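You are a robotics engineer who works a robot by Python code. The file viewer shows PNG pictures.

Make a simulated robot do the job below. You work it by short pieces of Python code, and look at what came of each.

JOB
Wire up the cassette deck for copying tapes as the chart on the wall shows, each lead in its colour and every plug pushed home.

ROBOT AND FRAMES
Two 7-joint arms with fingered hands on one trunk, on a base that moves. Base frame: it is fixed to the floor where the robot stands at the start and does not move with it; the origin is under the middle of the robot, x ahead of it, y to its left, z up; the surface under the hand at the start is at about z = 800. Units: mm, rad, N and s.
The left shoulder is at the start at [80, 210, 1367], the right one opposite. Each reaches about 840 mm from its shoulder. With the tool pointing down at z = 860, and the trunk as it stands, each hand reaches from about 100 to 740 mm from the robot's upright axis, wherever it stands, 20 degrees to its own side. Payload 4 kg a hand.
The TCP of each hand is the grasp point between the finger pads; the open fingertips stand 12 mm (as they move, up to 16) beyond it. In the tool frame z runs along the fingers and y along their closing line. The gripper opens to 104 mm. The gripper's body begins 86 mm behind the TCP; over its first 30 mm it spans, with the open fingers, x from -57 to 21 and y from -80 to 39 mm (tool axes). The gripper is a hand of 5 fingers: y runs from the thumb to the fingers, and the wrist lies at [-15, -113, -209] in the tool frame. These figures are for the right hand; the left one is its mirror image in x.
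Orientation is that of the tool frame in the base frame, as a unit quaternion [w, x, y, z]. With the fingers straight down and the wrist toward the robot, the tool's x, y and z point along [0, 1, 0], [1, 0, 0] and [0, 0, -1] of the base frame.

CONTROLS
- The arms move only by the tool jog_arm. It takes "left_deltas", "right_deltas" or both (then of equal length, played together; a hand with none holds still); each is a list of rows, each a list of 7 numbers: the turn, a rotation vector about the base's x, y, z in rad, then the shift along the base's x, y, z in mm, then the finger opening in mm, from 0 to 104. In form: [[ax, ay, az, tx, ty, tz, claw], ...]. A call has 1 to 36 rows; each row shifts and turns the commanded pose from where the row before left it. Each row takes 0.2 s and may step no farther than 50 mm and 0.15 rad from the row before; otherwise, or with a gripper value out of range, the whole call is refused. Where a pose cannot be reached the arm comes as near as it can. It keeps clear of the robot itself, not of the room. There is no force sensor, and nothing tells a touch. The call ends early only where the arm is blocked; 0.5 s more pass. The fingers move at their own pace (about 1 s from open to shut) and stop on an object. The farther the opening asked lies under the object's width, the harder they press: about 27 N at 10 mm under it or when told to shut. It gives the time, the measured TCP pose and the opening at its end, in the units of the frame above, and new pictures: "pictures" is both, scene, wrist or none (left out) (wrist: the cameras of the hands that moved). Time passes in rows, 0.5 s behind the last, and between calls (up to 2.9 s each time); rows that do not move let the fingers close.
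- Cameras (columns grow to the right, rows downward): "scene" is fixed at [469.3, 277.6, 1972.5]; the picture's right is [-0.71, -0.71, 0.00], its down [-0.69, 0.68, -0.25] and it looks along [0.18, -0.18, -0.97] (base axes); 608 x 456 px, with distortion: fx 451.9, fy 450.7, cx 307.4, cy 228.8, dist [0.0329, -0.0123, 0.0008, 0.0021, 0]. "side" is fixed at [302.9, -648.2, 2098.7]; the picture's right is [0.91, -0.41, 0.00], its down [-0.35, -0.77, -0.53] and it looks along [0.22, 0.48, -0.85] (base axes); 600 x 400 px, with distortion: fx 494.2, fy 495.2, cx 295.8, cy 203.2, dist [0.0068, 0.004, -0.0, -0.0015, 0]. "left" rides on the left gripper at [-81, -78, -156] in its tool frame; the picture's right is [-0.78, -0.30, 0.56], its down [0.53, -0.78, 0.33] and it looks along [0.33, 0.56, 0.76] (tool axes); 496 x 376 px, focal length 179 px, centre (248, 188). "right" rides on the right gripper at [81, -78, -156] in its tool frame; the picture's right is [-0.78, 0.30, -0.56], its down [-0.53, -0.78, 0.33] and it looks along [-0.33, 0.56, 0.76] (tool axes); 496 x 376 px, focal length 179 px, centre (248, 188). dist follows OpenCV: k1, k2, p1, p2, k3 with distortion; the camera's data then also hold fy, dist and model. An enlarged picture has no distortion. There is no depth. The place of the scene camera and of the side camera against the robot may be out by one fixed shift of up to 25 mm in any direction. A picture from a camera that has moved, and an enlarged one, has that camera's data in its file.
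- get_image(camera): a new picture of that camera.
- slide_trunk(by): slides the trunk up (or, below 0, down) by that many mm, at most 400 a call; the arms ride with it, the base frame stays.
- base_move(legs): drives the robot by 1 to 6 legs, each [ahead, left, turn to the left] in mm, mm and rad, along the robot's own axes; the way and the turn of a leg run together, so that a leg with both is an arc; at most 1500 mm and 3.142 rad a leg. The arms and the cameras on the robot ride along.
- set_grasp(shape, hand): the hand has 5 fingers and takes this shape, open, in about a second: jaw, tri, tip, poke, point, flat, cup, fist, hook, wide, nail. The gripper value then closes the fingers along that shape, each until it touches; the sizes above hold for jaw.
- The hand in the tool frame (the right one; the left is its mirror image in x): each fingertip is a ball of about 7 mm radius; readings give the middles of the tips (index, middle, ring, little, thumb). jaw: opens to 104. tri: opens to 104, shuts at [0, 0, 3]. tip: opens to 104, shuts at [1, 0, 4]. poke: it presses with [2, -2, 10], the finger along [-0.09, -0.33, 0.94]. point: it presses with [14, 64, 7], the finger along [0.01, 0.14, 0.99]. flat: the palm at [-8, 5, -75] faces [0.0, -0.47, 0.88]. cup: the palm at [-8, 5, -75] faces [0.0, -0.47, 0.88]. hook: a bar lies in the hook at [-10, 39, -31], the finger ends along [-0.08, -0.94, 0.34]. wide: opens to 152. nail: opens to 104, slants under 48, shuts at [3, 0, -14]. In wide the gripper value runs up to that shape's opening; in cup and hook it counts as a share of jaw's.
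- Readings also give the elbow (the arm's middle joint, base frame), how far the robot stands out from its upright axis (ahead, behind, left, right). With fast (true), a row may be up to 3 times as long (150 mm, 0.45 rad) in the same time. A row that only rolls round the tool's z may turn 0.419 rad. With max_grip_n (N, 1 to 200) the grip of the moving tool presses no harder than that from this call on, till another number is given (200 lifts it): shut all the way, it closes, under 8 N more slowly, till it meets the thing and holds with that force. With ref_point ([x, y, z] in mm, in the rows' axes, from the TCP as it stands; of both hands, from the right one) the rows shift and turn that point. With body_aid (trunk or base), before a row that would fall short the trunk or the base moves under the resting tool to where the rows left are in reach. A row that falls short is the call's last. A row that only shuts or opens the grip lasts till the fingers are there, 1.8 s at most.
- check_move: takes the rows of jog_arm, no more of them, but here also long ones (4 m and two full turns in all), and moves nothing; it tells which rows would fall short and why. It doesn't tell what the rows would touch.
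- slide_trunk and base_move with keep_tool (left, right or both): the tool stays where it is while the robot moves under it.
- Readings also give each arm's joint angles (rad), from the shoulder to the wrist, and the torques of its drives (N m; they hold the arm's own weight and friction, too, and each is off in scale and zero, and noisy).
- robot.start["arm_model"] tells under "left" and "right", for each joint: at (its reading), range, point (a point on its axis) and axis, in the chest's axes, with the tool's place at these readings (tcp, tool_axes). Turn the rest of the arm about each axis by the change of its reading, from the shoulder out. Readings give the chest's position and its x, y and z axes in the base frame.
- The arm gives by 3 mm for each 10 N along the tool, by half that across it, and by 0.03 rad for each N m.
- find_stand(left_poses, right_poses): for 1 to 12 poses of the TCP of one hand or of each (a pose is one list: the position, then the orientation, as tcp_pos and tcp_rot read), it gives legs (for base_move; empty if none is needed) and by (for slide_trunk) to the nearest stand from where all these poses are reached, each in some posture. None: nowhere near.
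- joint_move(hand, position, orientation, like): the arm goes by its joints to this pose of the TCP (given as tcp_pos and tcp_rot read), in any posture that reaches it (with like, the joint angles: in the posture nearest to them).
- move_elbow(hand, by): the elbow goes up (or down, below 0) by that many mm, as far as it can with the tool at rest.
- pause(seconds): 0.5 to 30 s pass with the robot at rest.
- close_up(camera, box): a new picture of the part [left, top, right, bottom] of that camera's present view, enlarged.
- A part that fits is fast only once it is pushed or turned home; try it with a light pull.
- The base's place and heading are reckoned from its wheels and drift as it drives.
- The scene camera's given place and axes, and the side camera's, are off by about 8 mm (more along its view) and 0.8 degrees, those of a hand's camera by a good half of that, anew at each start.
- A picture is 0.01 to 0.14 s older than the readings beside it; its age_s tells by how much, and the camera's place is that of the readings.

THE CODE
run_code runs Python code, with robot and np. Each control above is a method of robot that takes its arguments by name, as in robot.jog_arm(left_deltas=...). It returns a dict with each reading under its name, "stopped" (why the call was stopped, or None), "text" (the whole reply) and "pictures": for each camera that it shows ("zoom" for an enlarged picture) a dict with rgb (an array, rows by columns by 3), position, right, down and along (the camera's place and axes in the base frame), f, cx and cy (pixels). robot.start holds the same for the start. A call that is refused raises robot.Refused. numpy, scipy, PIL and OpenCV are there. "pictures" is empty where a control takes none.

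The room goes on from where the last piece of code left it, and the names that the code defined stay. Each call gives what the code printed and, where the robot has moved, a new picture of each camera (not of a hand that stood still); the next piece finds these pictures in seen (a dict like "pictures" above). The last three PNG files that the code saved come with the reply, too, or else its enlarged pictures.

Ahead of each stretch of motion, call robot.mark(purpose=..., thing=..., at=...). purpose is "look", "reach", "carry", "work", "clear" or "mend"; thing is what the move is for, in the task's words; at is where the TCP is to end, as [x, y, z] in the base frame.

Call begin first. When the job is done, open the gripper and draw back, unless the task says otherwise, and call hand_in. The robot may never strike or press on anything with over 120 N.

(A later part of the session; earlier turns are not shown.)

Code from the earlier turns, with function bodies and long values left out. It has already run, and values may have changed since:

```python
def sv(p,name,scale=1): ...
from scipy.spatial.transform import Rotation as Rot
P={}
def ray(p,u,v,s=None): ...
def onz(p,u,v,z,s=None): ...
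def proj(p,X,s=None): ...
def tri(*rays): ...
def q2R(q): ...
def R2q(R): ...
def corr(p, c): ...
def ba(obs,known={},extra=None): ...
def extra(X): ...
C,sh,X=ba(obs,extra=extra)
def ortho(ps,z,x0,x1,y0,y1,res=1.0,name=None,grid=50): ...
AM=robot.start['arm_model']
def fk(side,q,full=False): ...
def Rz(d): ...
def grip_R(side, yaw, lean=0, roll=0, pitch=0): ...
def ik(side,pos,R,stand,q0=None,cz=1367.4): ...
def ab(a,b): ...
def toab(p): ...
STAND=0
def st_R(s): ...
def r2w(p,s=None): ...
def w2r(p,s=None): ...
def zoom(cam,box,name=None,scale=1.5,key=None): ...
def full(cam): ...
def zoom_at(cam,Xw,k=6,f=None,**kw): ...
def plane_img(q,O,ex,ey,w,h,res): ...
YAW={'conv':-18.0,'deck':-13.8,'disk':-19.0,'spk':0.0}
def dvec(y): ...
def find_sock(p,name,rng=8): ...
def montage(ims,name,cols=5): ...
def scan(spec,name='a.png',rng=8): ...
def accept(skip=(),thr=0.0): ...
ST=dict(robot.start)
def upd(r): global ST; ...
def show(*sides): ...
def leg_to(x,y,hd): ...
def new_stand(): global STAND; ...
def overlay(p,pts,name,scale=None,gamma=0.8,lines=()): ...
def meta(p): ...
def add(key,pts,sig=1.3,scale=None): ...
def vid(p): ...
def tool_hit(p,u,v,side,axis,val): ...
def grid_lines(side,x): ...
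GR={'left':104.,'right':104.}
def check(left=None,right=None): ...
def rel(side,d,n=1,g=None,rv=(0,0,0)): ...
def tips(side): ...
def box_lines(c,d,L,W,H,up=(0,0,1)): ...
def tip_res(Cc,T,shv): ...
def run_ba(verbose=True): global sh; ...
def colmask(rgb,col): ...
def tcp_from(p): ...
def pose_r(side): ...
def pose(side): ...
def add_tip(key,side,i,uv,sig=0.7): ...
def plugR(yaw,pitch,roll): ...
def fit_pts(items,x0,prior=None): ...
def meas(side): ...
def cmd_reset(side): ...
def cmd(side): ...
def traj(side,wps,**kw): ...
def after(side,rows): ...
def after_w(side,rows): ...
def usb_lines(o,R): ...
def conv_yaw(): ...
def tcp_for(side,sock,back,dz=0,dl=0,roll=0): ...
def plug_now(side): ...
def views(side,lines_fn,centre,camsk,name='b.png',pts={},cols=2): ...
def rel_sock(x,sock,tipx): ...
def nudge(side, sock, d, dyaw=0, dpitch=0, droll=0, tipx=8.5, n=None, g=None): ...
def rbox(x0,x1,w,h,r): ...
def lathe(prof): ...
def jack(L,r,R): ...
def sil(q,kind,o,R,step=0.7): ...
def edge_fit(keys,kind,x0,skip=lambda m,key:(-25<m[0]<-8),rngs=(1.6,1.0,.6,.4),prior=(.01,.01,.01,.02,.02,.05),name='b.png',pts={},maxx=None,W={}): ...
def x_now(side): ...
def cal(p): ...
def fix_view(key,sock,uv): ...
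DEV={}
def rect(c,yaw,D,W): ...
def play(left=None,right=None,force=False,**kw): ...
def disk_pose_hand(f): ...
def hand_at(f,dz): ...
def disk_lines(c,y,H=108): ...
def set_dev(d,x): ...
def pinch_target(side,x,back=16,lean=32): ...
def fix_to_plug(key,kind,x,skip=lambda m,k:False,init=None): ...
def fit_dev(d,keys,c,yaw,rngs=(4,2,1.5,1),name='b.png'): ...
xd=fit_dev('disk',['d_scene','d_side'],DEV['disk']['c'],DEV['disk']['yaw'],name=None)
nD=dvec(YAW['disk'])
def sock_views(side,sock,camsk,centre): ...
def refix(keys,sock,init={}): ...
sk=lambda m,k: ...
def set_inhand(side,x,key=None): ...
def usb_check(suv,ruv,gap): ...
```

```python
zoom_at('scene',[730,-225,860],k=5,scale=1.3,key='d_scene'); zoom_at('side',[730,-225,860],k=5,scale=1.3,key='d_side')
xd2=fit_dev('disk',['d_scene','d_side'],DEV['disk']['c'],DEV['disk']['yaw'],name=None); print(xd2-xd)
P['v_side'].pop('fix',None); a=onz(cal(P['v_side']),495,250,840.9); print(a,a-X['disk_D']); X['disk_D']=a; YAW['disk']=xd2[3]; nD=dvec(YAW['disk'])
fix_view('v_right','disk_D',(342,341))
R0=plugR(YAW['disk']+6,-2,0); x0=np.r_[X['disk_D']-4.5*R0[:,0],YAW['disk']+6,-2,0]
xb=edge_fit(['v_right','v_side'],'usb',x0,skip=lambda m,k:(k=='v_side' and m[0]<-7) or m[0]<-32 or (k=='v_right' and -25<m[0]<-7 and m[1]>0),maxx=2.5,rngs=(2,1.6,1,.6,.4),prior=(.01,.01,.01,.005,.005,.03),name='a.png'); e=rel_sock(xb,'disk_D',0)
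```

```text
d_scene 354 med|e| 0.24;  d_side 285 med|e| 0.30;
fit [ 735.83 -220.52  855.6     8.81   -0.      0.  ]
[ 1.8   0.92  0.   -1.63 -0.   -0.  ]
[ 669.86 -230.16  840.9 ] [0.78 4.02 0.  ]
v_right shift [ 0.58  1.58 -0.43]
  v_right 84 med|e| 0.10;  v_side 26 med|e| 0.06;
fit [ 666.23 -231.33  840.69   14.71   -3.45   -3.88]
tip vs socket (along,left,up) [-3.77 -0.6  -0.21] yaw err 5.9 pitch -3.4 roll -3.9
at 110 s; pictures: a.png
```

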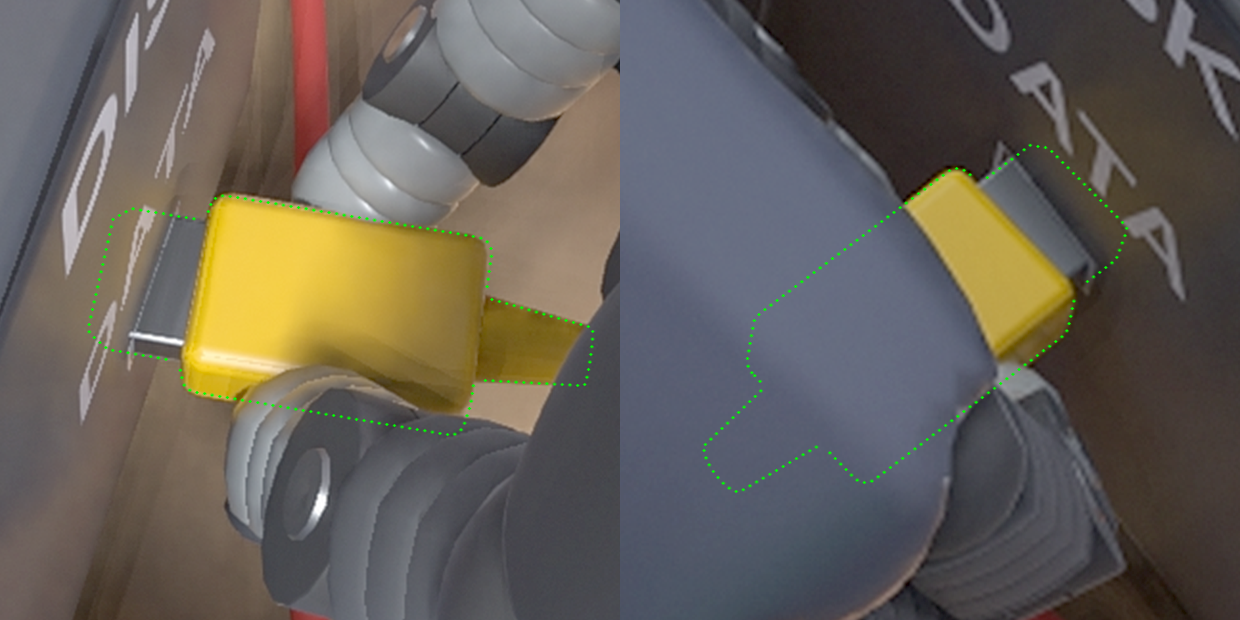

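```python
import inspect
views('right',None,X['disk_D']-dvec(YAW['disk'])*8,[('right',5,2),('side',6,2),('scene',6,2)],pts={'D':X['disk_D']})
print(cmd('right')[0],pose('right')[0],GR, x_now('right'))
for k in ['v_right','v_side','v_scene']:
    print(k, P[k]['rgb'].shape, proj(cal(P[k]),X['disk_D'],1))
```

```text
[(752, 992, 3), (792, 1200, 3), (908, 1216, 3)]
[ 656.5  -237.06  843.93] [ 652.51 -237.44  842.15] {'left': 36.0, 'right': 0.0} [ 668.   -232.77  843.63   10.27   -0.12   -2.13]
v_right (376, 496, 3) [213.08 180.15]
v_side (396, 600, 3) [314.69 194.1 ]
v_scene (454, 608, 3) [291.48 220.34]
at 110 s; pictures: none, as the robot has not moved
```

View b.png

```text
The path b.png is not an absolute path, it should start with `/`. Maybe you meant /b.png?
```

```python
import os
print(os.getcwd())
ims=[overlay(P[k],{'D':X['disk_D']},None,gamma=.6) for k in ['v_right','v_side','v_scene']]
montage(ims,'c.png',2)
```

```text
/workdir/runs/start0
at 110 s; pictures: none, as the robot has not moved
```

View /workdir/runs/start0/c.png

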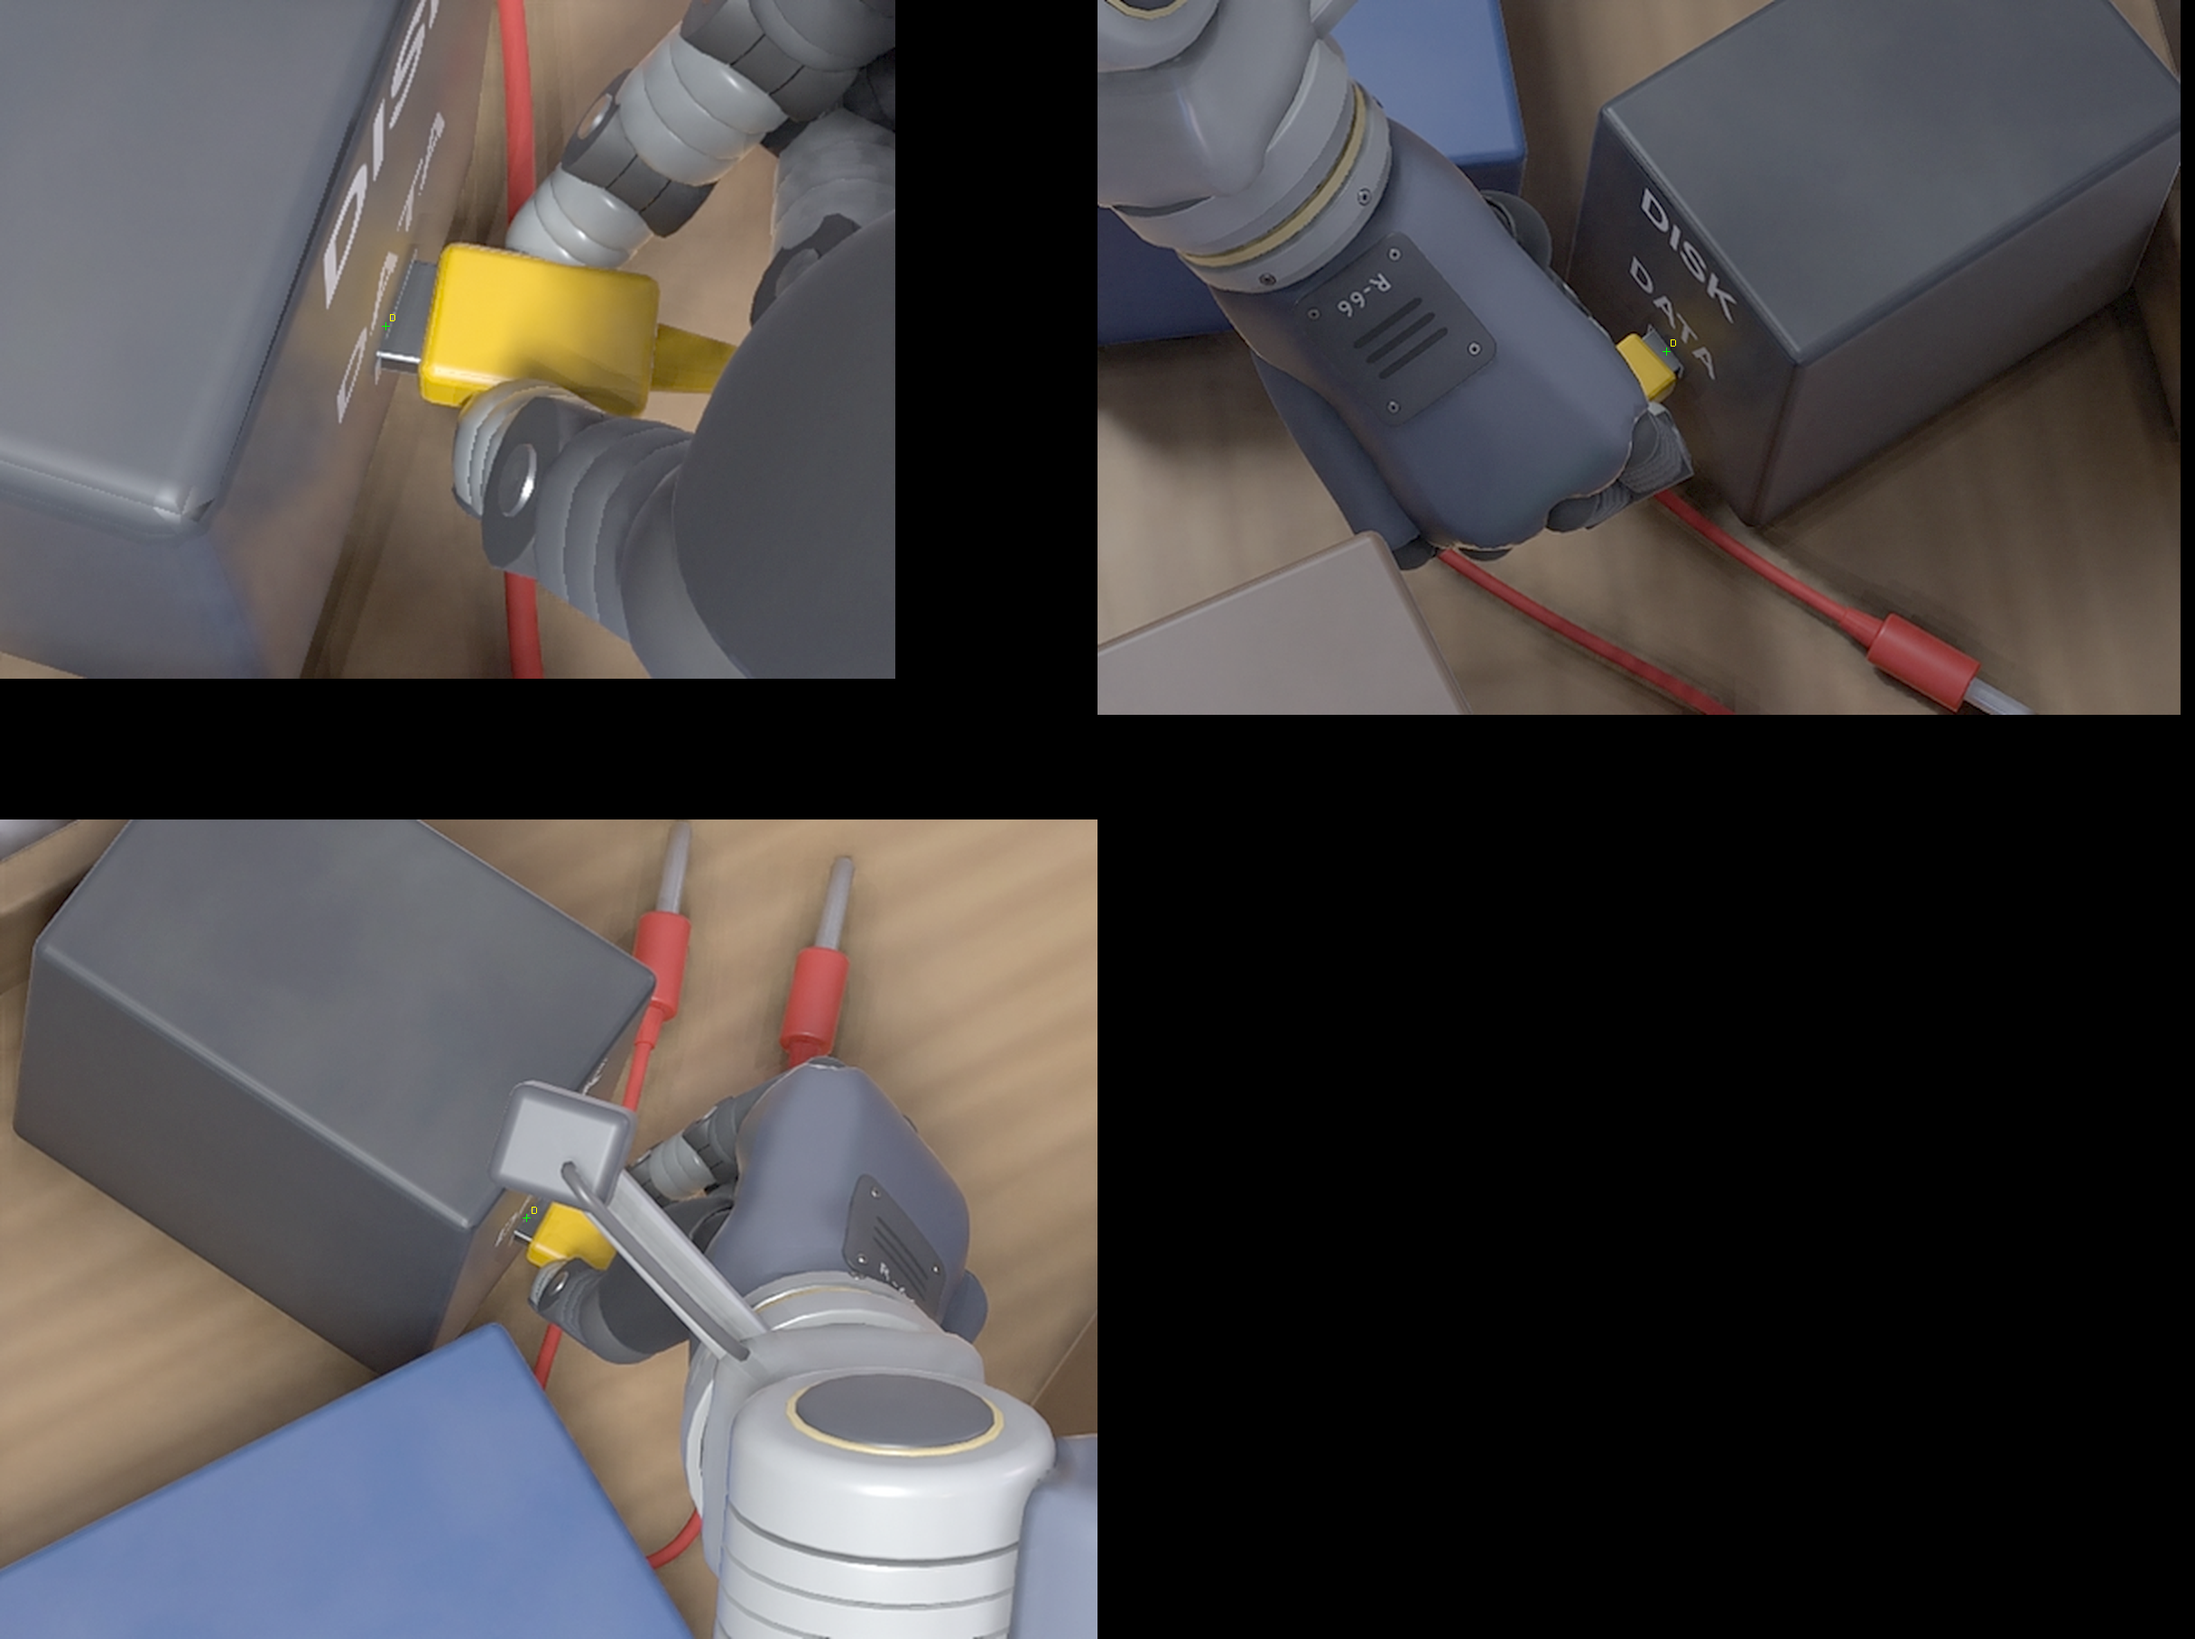

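```python
robot.mark(purpose='work',thing='yellow plug into disk DATA',at=[float(v) for v in w2r(cmd('right')[0]+3*dvec(YAW['disk']))] if False else [655,-235,842])
rows=nudge('right','disk_D',[0,2.0,-0.7],dyaw=-2.5,n=2)
rows+=rel('right',3.0*dvec(YAW['disk']),2)
r=play(right=rows)
print(cmd('right')[0],pose('right')[0], Rz(-YAW['disk'])@(cmd('right')[0]-pose('right')[0]), r.get('stopped'))
views('right',None,X['disk_D']-dvec(YAW['disk'])*8,[('right',5,2),('side',6,2)],pts={'D':X['disk_D']})
```

```text
right at [ 654.21 -232.37  842.42] err [-4.7   1.22 -0.81] [-5.  9.  4.] w 9.8 q [-0.4   0.48 -0.54  0.85 -0.52 -1.3   2.47]
[ 657.5  -233.21  842.99] [ 654.82 -233.21  841.34] [ 2.64 -0.41  1.65] None
[(752, 992, 3), (792, 1200, 3)]
at 111 s; pictures: scene, right, side
```

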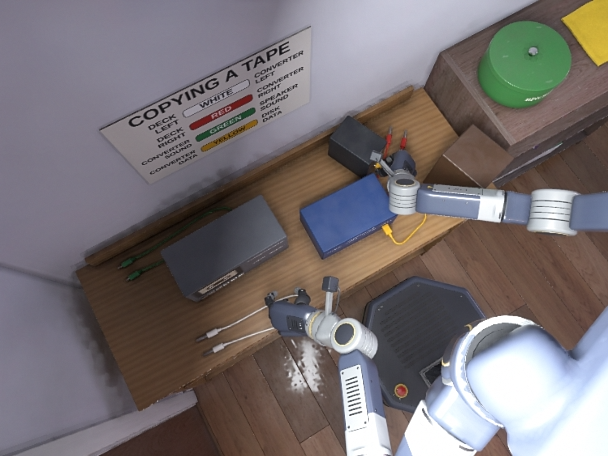

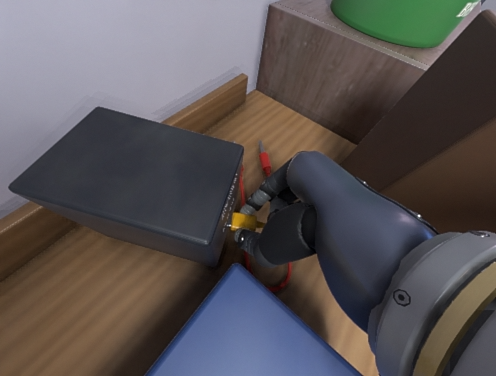

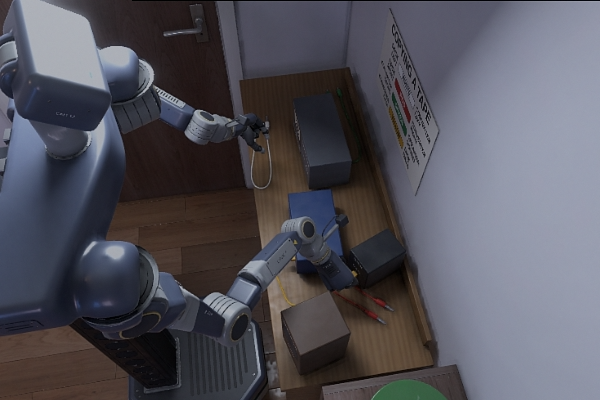

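View /workdir/runs/start0/b.png

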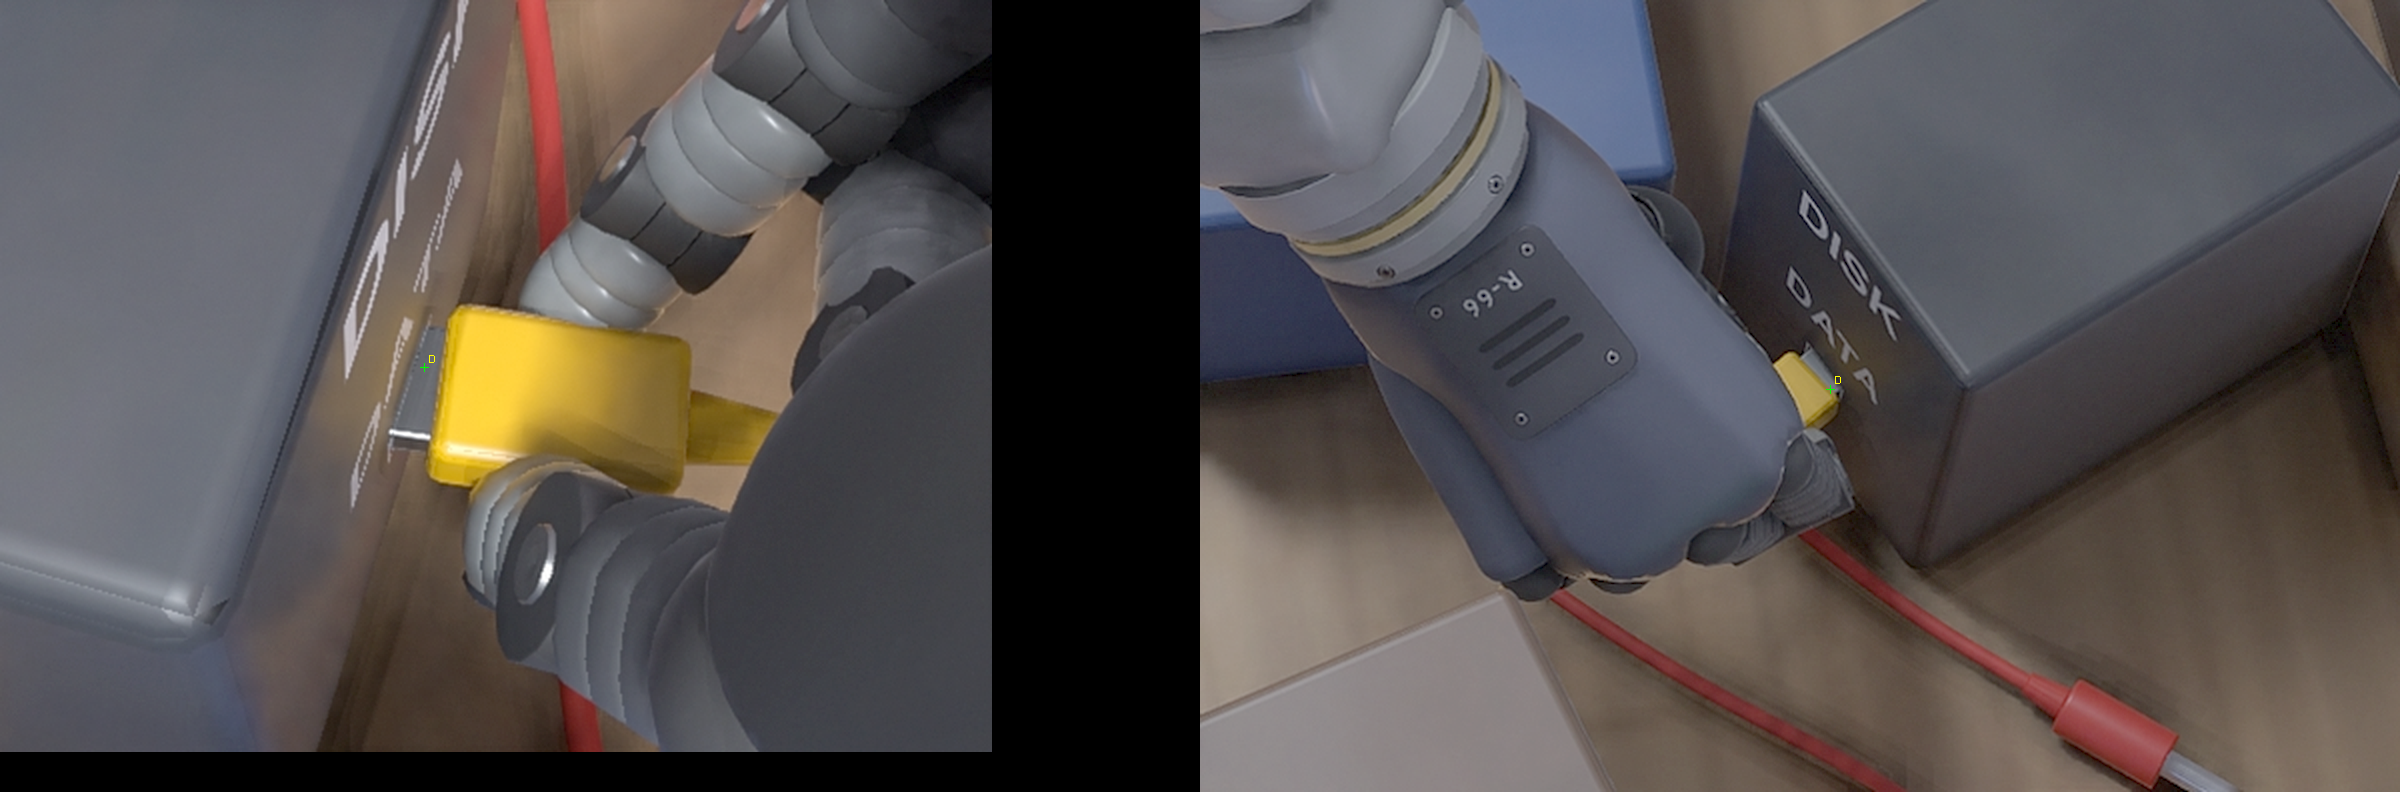

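```python
for cam,k in [('scene',4),('side',4)]:
    zoom_at(cam,[735,-215,880],k=k,scale=2,key='d_'+cam)
xd=fit_dev('disk',['d_scene','d_side'],[736,-217],7.5,name='c.png')
c=xd[:2]-np.array([.75,-1.4]); print('disk',c,xd[3]-0.16, 'sock',np.r_[c,0]+Rz(xd[3]-.16)@DEV['disk']['loc']['disk_D'])
for k in ['disk_tBR','disk_tBL','disk_tFL']:
    p=np.r_[c,0]+Rz(xd[3]-.16)@DEV['disk']['loc'][k]; print(k,p,toab(p))
```

```text
d_scene 357 med|e| 0.19;  d_side 240 med|e| 0.47;
fit [ 736.84 -218.36  855.6     7.11   -0.      0.  ]
disk [ 736.09 -216.96] 6.953667788706967 sock [ 671.43 -224.91  840.91]
disk_tBR [ 803.42 -250.    909.27] [840.43 -40.87]
disk_tBL [ 793.28 -168.4   909.58] [810.18  35.58]
disk_tFL [ 669.23 -184.03  909.3 ] [693.99 -10.61]
at 111 s; pictures: none, as the robot has not moved
```

View /workdir/runs/start0/c.png

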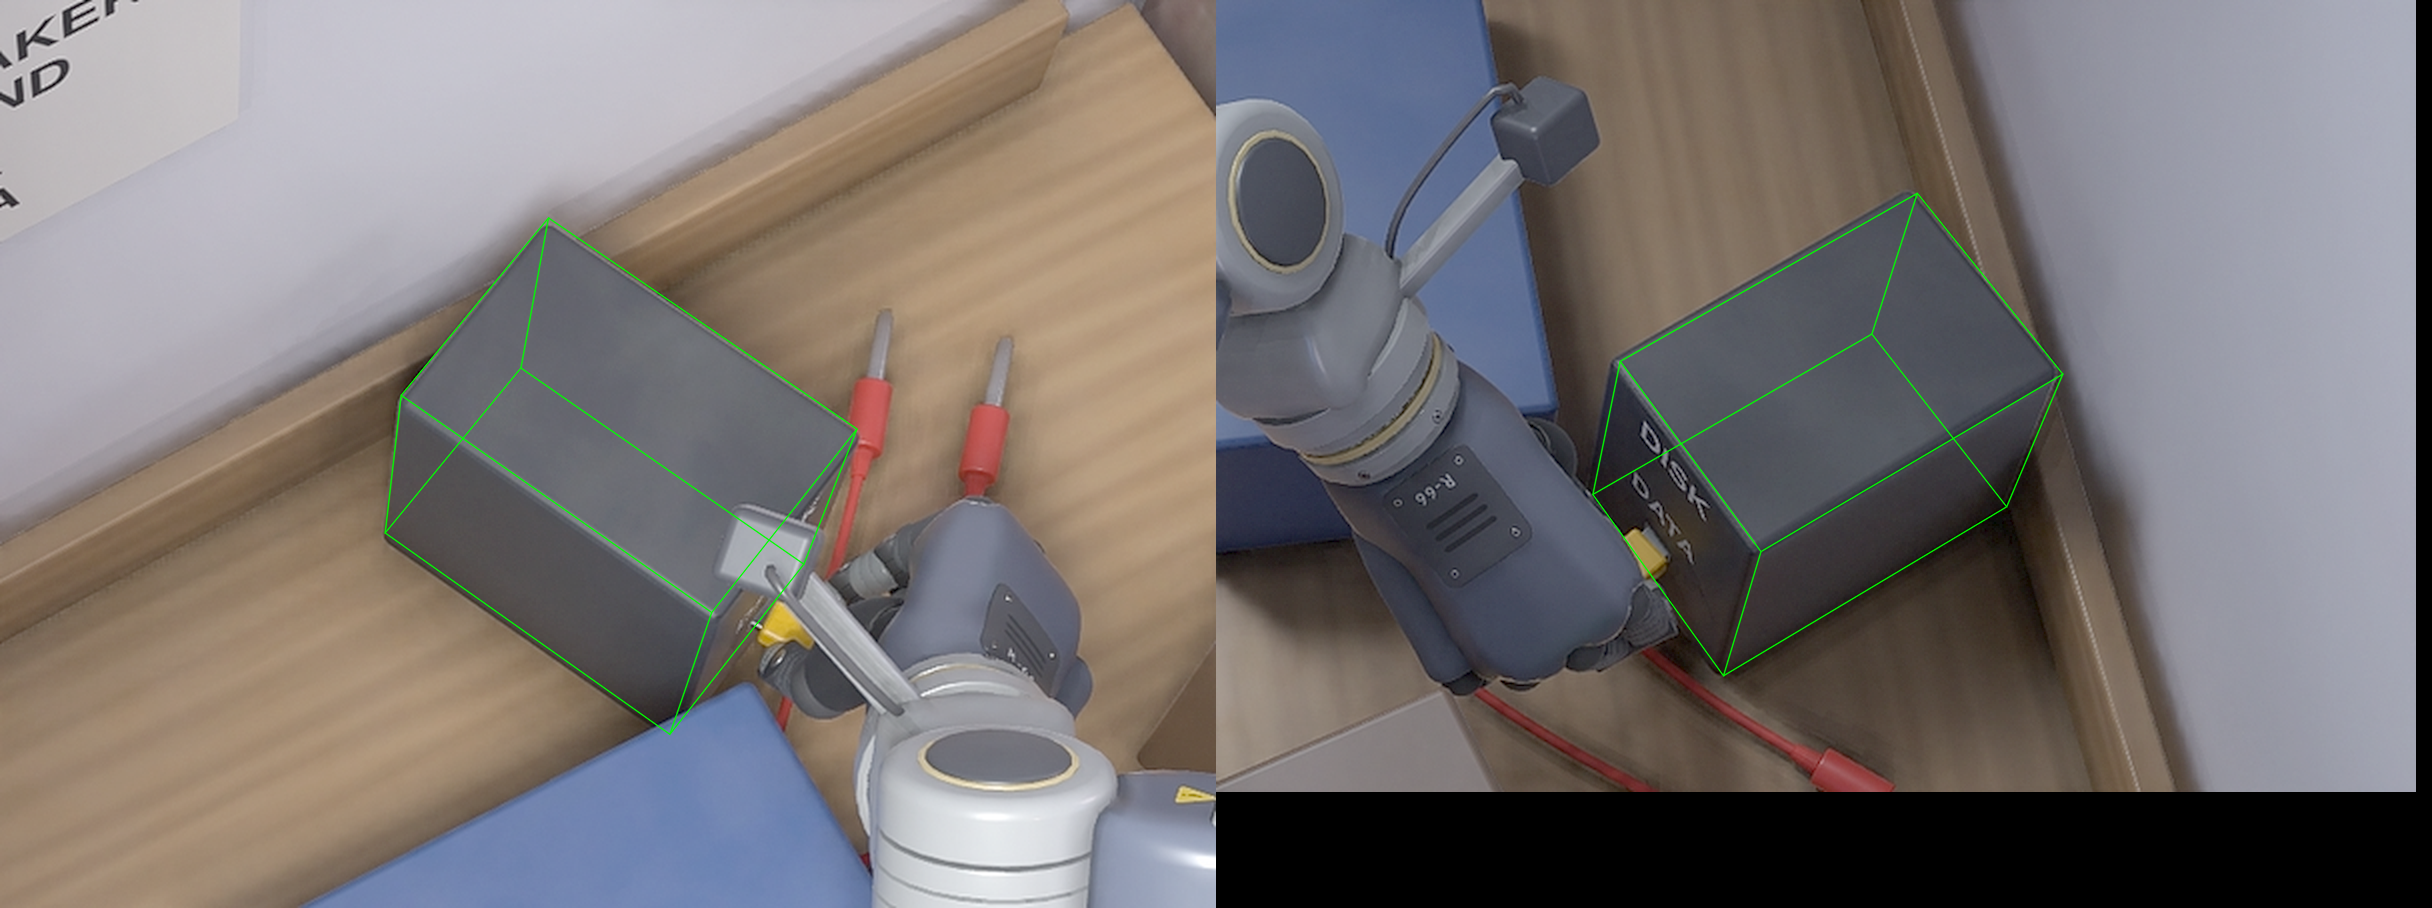

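```python
xd2=xd.copy(); xd2[:2]=c; xd2[3]-=.16; set_dev('disk',xd2); print(X['disk_D'],YAW)
print(np.array(AM['left']['range']))
def top_R(yaw,tilt):  # x along yaw, y to the right, z down; tilt swings z to the right
    return Rz(yaw)@Rot.from_euler('x',-tilt,degrees=True).as_matrix()@np.array([[1,0,0],[0,-1,0],[0,0,-1.]])
tr,Rr=pose('right'); camR=tr+Rr@np.array([81,-78,-156]); print('camR',camR)
for yaw,tilt in [(-8,12),(-5,15),(-8,0),(0,15)]:
    R=top_R(yaw,tilt); g=np.r_[DEV['disk']['c'][:2]+4*dvec(7)[:2],888]
    camL=g+R@np.array([-81,-78,-156]); print(yaw,tilt,'z',R[:,2],'camL',camL,np.linalg.norm(camL-camR),'wrist',g+R@np.array([15,-113,-209]))
    for q0 in ([-1.15,-1.16,0.68,2.05,2.85,0.89,-0.72],None):
        print('   ',ik('left',g,R,[143,-82,-14.7],q0=q0))
print(AM['left']['at'])
```

```text
[ 671.43 -224.91  840.91] {'conv': np.float64(-17.914694821885334), 'deck': np.float64(-13.61876554152471), 'disk': np.float64(6.953667788706967), 'spk': 0.0}
[[-1.87  1.87]
 [-1.15  2.16]
 [-2.57  2.57]
 [ 0.03  2.57]
 [-2.86  2.86]
 [-2.01  2.01]
 [-3.    3.  ]]
camR [ 649.65 -165.35 1021.2 ]
-8 12 z [-0.03 -0.21 -0.98] camL [ 674.98  -97.53 1024.37] 72.45958944590987 wrist [ 776.35  -66.08 1068.94]
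    (array([-0.06,  1.04, -0.42,  0.03,  1.38, -1.09, -1.86]), np.float64(5.992429977415871), array([ 513.24,   31.54, 1199.66]), array([ 767.91,  -64.36, 1071.91]))
    (array([-0.08,  1.04,  0.45,  0.03,  0.53, -1.1 , -1.87]), np.float64(5.992520225684311), array([ 506.73,   11.55, 1199.98]), array([ 767.91,  -64.37, 1071.91]))
-5 15 z [-0.02 -0.26 -0.97] camL [ 669.46  -94.14 1018.5 ] 73.95823224783871 wrist [ 769.23  -55.16 1060.63]
    (array([-0.04,  1.01, -0.36,  0.05,  1.39, -1.08, -1.88]), np.float64(3.098121130160664), array([ 509.81,   36.45, 1192.99]), array([ 764.9 ,  -54.17, 1062.24]))
    (array([-0.06,  1.01,  0.46,  0.05,  0.59, -1.1 , -1.89]), np.float64(3.0961935220726997), array([ 503.85,   15.85, 1193.87]), array([ 764.91,  -54.18, 1062.24]))
-8 0 z [ 0.  0. -1.] camL [ 670.71 -127.96 1044.  ] 48.58587665841098 wrist [ 770.64 -106.66 1097.  ]
    (array([-0.12,  1.08, -0.6 ,  0.06,  1.32, -1.05, -1.64]), np.float64(2.7428489391587445), array([ 516.68,   16.94, 1211.71]), array([ 766.84, -105.1 , 1098.12]))
    (array([-0.15,  1.07,  0.33,  0.06,  0.4 , -1.07, -1.66]), np.float64(2.7425219995293952), array([ 505.48,   -5.81, 1208.65]), array([ 766.84, -105.1 , 1098.12]))
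0 15 z [ 0.   -0.26 -0.97] camL [ 659.06 -100.76 1018.5 ] 65.32476247891898 wrist [ 755.06  -53.23 1060.63]
    (array([-0.02,  0.9 , -0.21,  0.24,  1.21, -1.06, -1.73]), np.float64(0.3331501661124222), array([ 490.31,   43.3 , 1167.22]), array([ 754.6 ,  -52.63, 1060.78]))
    (array([-0.09,  0.91,  0.25,  0.24,  0.8 , -1.1 , -1.77]), np.float64(0.3328589142351858), array([ 483.26,   20.47, 1167.61]), array([ 754.6 ,  -52.63, 1060.78]))
[-0.07016, 0.38258, -0.00593, 2.25252, -0.04782, -1.98898, 0.04224]
at 111 s; pictures: none, as the robot has not moved
```

```python
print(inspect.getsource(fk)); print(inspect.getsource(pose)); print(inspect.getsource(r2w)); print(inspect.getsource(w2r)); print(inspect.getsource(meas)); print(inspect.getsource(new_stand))
print({k:v for k,v in ST.items() if k not in('text',)})
stand=[143,-82,-14.7]
Rp=grip_R('left',-110,45); gp=np.array([745,-208,915.])
print('camL',gp+Rp@np.array([-81,-78,-156]),np.linalg.norm(gp+Rp@np.array([-81,-78,-156])-camR))
qp=ik('left',gp,Rp,stand); print(qp)
R1=grip_R('left',-100,42); g1=np.array([640,40,1060.]); q1=ik('left',g1,R1,stand); print(q1)
def fkw(side,q,stand,cz=1367.4):
    Rb=Rz(stand[2]); o=np.array([stand[0],stand[1],cz])+Rb@np.array([3.2,0,0]); p,R,pts,ax=fk(side,q,True)
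    return Rb@p+o,Rb@R,[Rb@x+o for x in pts]
qa=np.array(ST['left_joint angles'])
for s in np.linspace(0,1,11):
    p,R,pts=fkw('left',qa+(q1[0]-qa)*s,stand); cam=p+R@np.array([-81,-78,-156])
    print('%.1f'%s,'tcp',p.round(),toab(p).round(),'cam',cam.round(),'wrist',pts[5].round(),'elbow',pts[3].round())
```

```text
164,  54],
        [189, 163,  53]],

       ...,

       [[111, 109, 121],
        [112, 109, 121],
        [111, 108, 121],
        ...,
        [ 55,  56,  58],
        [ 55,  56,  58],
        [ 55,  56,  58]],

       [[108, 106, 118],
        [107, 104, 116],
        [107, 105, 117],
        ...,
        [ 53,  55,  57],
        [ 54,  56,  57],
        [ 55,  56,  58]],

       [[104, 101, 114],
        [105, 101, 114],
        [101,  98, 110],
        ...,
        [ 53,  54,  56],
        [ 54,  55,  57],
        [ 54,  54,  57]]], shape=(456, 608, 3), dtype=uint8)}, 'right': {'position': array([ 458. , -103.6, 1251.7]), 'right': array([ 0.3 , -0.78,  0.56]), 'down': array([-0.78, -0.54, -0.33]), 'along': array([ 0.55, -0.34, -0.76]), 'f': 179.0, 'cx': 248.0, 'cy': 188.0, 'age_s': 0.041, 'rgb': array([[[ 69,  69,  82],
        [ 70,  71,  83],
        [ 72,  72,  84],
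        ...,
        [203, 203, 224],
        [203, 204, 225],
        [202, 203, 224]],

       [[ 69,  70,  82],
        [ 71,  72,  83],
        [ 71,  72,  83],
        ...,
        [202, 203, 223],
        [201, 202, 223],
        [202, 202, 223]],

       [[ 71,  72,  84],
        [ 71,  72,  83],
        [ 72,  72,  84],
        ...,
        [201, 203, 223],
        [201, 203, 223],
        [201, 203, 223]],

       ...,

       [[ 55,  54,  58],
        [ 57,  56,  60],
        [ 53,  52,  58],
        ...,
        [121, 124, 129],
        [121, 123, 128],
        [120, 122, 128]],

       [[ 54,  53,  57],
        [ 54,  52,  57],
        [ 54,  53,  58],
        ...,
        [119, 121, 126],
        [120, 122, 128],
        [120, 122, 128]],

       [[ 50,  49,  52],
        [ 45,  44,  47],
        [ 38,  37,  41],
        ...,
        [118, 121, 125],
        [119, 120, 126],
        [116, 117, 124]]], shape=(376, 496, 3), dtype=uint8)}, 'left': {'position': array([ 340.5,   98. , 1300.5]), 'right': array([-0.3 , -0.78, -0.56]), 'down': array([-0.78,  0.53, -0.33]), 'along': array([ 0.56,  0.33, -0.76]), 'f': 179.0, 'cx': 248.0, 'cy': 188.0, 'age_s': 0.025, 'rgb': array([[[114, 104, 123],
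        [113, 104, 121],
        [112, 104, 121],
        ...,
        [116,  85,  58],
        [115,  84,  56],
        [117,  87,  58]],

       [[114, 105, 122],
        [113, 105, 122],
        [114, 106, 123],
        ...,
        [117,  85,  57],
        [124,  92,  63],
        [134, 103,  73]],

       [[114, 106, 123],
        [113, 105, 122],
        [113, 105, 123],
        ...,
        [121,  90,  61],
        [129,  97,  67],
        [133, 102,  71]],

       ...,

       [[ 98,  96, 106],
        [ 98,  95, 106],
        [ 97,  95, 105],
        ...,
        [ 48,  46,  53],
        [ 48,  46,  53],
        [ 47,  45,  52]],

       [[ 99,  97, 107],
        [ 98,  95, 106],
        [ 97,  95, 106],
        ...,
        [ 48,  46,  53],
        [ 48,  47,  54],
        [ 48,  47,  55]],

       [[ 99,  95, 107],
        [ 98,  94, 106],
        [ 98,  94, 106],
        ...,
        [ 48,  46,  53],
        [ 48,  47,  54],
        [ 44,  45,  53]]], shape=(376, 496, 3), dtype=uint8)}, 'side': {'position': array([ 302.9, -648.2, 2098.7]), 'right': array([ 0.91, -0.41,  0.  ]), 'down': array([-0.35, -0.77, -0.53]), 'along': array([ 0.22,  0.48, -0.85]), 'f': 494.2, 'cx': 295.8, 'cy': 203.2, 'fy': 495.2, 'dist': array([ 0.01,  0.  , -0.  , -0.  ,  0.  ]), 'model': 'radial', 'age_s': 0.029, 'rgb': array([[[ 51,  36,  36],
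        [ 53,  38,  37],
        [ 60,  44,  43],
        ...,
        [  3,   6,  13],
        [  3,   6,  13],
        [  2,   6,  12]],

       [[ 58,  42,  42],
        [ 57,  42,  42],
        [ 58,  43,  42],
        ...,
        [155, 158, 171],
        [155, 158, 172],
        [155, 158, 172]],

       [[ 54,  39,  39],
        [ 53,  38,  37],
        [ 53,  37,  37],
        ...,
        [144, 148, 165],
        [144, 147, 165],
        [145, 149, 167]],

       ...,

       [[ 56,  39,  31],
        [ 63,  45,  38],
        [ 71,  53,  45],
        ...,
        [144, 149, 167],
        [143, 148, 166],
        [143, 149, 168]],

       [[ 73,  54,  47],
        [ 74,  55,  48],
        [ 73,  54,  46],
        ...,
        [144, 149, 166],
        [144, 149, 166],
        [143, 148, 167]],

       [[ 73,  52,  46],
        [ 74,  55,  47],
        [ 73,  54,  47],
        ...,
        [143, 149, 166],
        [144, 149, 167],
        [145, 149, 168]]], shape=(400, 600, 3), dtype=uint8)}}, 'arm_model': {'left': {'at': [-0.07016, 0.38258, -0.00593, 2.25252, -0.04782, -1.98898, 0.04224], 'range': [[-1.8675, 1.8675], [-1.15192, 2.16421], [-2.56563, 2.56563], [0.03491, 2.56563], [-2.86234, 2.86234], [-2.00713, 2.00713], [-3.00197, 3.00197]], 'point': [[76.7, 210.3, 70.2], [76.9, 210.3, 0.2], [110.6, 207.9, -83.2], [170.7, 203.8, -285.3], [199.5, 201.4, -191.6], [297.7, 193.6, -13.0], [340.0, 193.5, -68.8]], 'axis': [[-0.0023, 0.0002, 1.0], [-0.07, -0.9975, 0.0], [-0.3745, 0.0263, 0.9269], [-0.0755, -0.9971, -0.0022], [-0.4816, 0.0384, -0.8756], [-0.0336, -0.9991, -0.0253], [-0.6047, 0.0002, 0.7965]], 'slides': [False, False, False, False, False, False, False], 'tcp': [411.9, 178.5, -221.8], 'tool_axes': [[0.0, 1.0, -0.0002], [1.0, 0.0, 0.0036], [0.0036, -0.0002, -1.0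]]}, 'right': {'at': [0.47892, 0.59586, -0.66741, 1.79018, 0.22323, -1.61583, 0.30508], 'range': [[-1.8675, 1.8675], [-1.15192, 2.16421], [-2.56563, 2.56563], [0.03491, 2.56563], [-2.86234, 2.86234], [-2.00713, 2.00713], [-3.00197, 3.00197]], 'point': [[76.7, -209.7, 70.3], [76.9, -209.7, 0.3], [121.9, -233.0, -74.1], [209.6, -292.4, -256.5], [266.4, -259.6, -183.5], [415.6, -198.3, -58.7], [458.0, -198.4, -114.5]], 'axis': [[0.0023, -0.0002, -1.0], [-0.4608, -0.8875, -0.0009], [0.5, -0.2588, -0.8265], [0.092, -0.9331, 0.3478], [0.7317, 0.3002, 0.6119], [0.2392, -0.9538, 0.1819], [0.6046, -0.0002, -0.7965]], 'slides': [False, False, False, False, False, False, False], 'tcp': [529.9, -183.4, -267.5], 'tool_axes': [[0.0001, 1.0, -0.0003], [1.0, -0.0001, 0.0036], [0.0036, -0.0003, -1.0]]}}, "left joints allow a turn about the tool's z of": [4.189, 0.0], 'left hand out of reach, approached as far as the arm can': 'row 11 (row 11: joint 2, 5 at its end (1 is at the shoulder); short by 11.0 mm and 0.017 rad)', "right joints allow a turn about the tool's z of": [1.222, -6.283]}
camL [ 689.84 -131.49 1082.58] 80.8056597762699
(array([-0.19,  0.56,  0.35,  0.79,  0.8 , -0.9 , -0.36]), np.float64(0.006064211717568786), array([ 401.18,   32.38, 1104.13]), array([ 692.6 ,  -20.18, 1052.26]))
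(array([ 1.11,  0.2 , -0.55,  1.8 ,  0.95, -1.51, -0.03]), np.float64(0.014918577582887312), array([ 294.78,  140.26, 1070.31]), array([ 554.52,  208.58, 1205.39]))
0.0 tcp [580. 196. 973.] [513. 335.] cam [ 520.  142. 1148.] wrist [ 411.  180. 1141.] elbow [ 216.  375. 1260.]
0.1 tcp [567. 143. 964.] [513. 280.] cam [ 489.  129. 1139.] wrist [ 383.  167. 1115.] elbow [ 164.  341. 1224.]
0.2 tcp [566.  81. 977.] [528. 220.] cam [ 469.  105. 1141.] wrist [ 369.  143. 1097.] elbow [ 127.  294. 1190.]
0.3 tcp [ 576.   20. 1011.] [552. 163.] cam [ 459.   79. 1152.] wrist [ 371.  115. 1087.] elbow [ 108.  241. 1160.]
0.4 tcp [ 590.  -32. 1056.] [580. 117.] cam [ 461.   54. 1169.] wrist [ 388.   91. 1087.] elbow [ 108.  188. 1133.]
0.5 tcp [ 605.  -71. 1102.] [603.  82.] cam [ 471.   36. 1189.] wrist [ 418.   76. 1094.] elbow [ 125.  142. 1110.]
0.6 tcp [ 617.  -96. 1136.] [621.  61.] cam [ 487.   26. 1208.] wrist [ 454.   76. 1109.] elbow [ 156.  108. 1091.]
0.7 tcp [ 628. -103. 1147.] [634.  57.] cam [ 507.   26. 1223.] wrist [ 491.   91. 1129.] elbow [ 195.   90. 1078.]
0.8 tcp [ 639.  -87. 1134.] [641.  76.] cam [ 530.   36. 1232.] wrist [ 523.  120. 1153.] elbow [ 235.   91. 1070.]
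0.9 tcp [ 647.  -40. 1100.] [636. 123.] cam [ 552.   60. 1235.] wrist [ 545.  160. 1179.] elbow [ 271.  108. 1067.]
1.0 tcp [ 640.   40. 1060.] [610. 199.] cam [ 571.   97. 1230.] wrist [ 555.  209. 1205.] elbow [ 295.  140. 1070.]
at 111 s; pictures: none, as the robot has not moved
```

```python
ST.pop('pictures',None)
qa=np.array(ST['left_joint angles']); qr=np.array(ST['right_joint angles'])
pr_,Rr_,ptr=fkw('right',qr,stand)
robs=np.array([camR]+[ptr[3]+(ptr[5]-ptr[3])*s for s in np.linspace(0,1,8)]+[ptr[5]+(pr_-ptr[5])*s for s in np.linspace(0,1,6)])
def simj(side,qa,qb,stand,obs):
    out=[]
    for s in np.linspace(0,1,21):
        p,R,pts=fkw(side,qa+(qb-qa)*s,stand); sx=-1 if side=='left' else 1
        H=np.array([p+R@np.array(v) for v in [(0,0,10),(sx*81,-78,-156),(sx*-58,40,-60),(sx*24,40,-60),(0,-60,-60),(sx*-57,-80,-116)]]+[pts[5]])
        out.append((np.linalg.norm(H[:,None]-obs[None],axis=2).min(),H[:,2].min(),max(toab(h)[0] for h in H),pts[3][1]))
    o=np.array(out); return 'dmin %.0f zmin %.0f amax %.0f'%(o[:,0].min(),o[:,1].min(),o[:,2].max())
for g1,yaw,lean in [((640,40,1060),-100,42),((660,100,1060),-90,40),((680,20,1040),-105,45),((620,140,1060),-80,35)]:
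    R1=grip_R('left',yaw,lean)
    for q0 in ([0.2,0.2,0.3,1.6,0.5,-1.3,-0.3],[-0.3,0.2,0.8,1.6,0.3,-1.3,-0.3]):
        q1=ik('left',np.array(g1,float),R1,stand,q0=q0); print(g1,yaw,q1[0],'%.2f'%q1[1],q1[2].round(),simj('left',qa,q1[0],stand,robs))
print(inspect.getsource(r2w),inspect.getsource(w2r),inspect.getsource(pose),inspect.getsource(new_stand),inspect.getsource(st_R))
```

```text
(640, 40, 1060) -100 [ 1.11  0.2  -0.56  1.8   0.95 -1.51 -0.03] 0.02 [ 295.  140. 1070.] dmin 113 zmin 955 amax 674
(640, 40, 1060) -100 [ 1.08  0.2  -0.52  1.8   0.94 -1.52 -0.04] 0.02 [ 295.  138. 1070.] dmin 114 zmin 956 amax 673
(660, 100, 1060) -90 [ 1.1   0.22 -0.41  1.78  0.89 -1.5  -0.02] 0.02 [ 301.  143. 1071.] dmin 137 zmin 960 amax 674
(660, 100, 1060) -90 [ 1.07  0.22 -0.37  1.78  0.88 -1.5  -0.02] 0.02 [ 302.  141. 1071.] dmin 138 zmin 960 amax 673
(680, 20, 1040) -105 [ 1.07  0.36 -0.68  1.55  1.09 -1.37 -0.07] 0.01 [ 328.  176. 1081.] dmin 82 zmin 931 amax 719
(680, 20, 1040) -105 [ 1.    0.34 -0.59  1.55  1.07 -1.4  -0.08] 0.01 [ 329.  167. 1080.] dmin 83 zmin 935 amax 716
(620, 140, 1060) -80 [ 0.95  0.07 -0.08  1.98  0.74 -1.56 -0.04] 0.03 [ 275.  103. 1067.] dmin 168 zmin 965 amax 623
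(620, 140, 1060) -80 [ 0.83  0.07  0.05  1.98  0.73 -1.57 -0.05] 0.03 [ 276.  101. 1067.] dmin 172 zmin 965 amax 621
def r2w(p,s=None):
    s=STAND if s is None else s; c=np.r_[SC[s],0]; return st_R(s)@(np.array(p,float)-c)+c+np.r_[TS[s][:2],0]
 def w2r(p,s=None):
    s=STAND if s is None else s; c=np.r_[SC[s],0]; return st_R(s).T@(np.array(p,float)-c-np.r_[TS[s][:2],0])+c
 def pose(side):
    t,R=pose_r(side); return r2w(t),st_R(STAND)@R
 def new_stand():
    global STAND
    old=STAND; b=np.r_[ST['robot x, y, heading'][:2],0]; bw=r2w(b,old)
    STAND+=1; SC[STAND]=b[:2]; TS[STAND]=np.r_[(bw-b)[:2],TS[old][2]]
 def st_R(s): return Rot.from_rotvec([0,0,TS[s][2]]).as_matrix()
at 111 s; pictures: none, as the robot has not moved
```

```python
def quat_r(R):
    q=Rot.from_matrix(st_R(STAND).T@R).as_quat(); return [float(q[3]),*map(float,q[:3])]
def jmove(side,pos,R,like):
    r=upd(robot.joint_move(hand=side,position=[float(v) for v in w2r(pos)],orientation=quat_r(R),like=[float(v) for v in like])); cmd_reset(side)
    print(side,'at',pose(side)[0],'q',np.array(ST[side+'_joint angles']),r.get('stopped')); return r
def mark(purpose,thing,at): robot.mark(purpose=purpose,thing=thing,at=[float(round(v)) for v in w2r(at)])
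mark('reach','disk (steady it for the yellow plug)',gp)
r=jmove('left',np.array([620,140,1060.]),grip_R('left',-80,35),[0.7,0.07,0.2,1.98,0.65,-1.57,-0.05])
rows=traj('left',[((700,-40,1000),grip_R('left',-100,42),10),((742,-190,945),Rp,0),((745,-206,930),Rp,0)])
check(left=rows)
```

```text
left at [ 620.82  139.93 1060.16] q [ 0.59  0.08  0.28  1.97  0.72 -1.58 -0.06] None
12 rows: every row is in reach
left fingertips at the last pose, as now bent (base frame): [[767.0, -221.0, 928.0], [756.0, -172.0, 960.0], [758.0, -154.0, 952.0], [761.0, -142.0, 950.0], [720.0, -203.0, 929.0]]
at 115 s; pictures: scene, left, side
```

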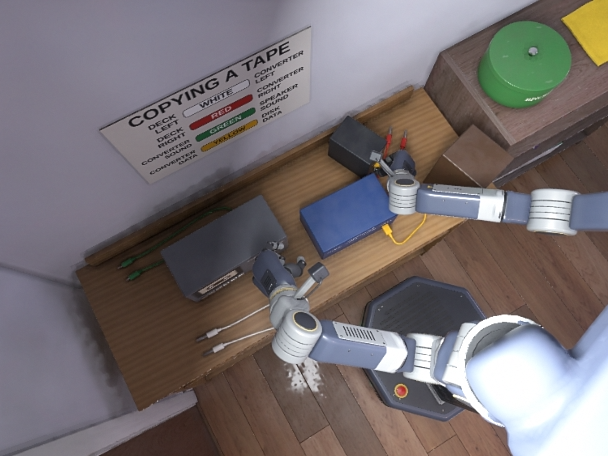

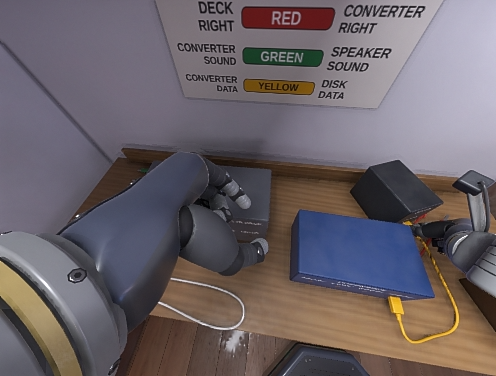

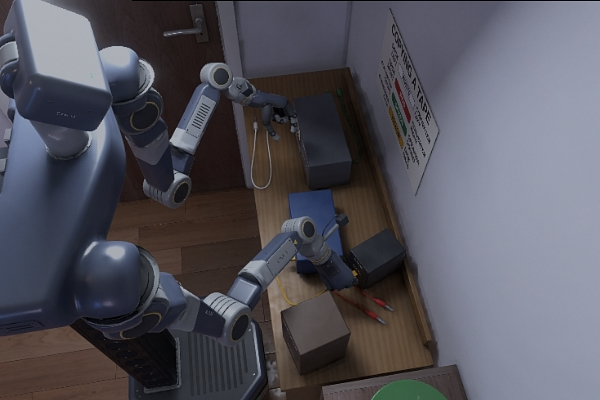

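```python
rows=traj('left',[((700,-40,1000),grip_R('left',-100,42),5),((741,-190,945),Rp,0),((743,-210,923),Rp,0)])
rows+=rel('left',[0,0,-9],3,g=0)
r=play(left=rows,blend=0)
print(cmd('left')[0],pose('left')[0]); print(cmd('right')[0],pose('right')[0])
for cam,k in [('scene',4),('side',4)]:
    zoom_at(cam,[715,-205,900],k=k,scale=2,key='d_'+cam)
zoom_at('right',X['disk_D']-dvec(YAW['disk'])*8,k=5,scale=2,key='v_right')
zoom_at('left',[735,-210,905],k=3,scale=2,key='v_left')
montage([overlay(P[k],{'D':X['disk_D']},None,gamma=.6) for k in ['d_scene','d_side','v_right','v_left']],'c.png',2)
```

```text
left at [ 743.68 -207.66  922.51] err [0.69 2.34 8.51] [-7. -1.  6.] w 0.0 q [ 0.01  0.55 -0.1   0.82  0.99 -0.81 -0.24]
[ 743. -210.  914.] [ 744.55 -206.58  922.31]
[ 657.5  -233.21  842.99] [ 656.34 -233.73  841.61]
at 119 s; pictures: scene, left, side
```

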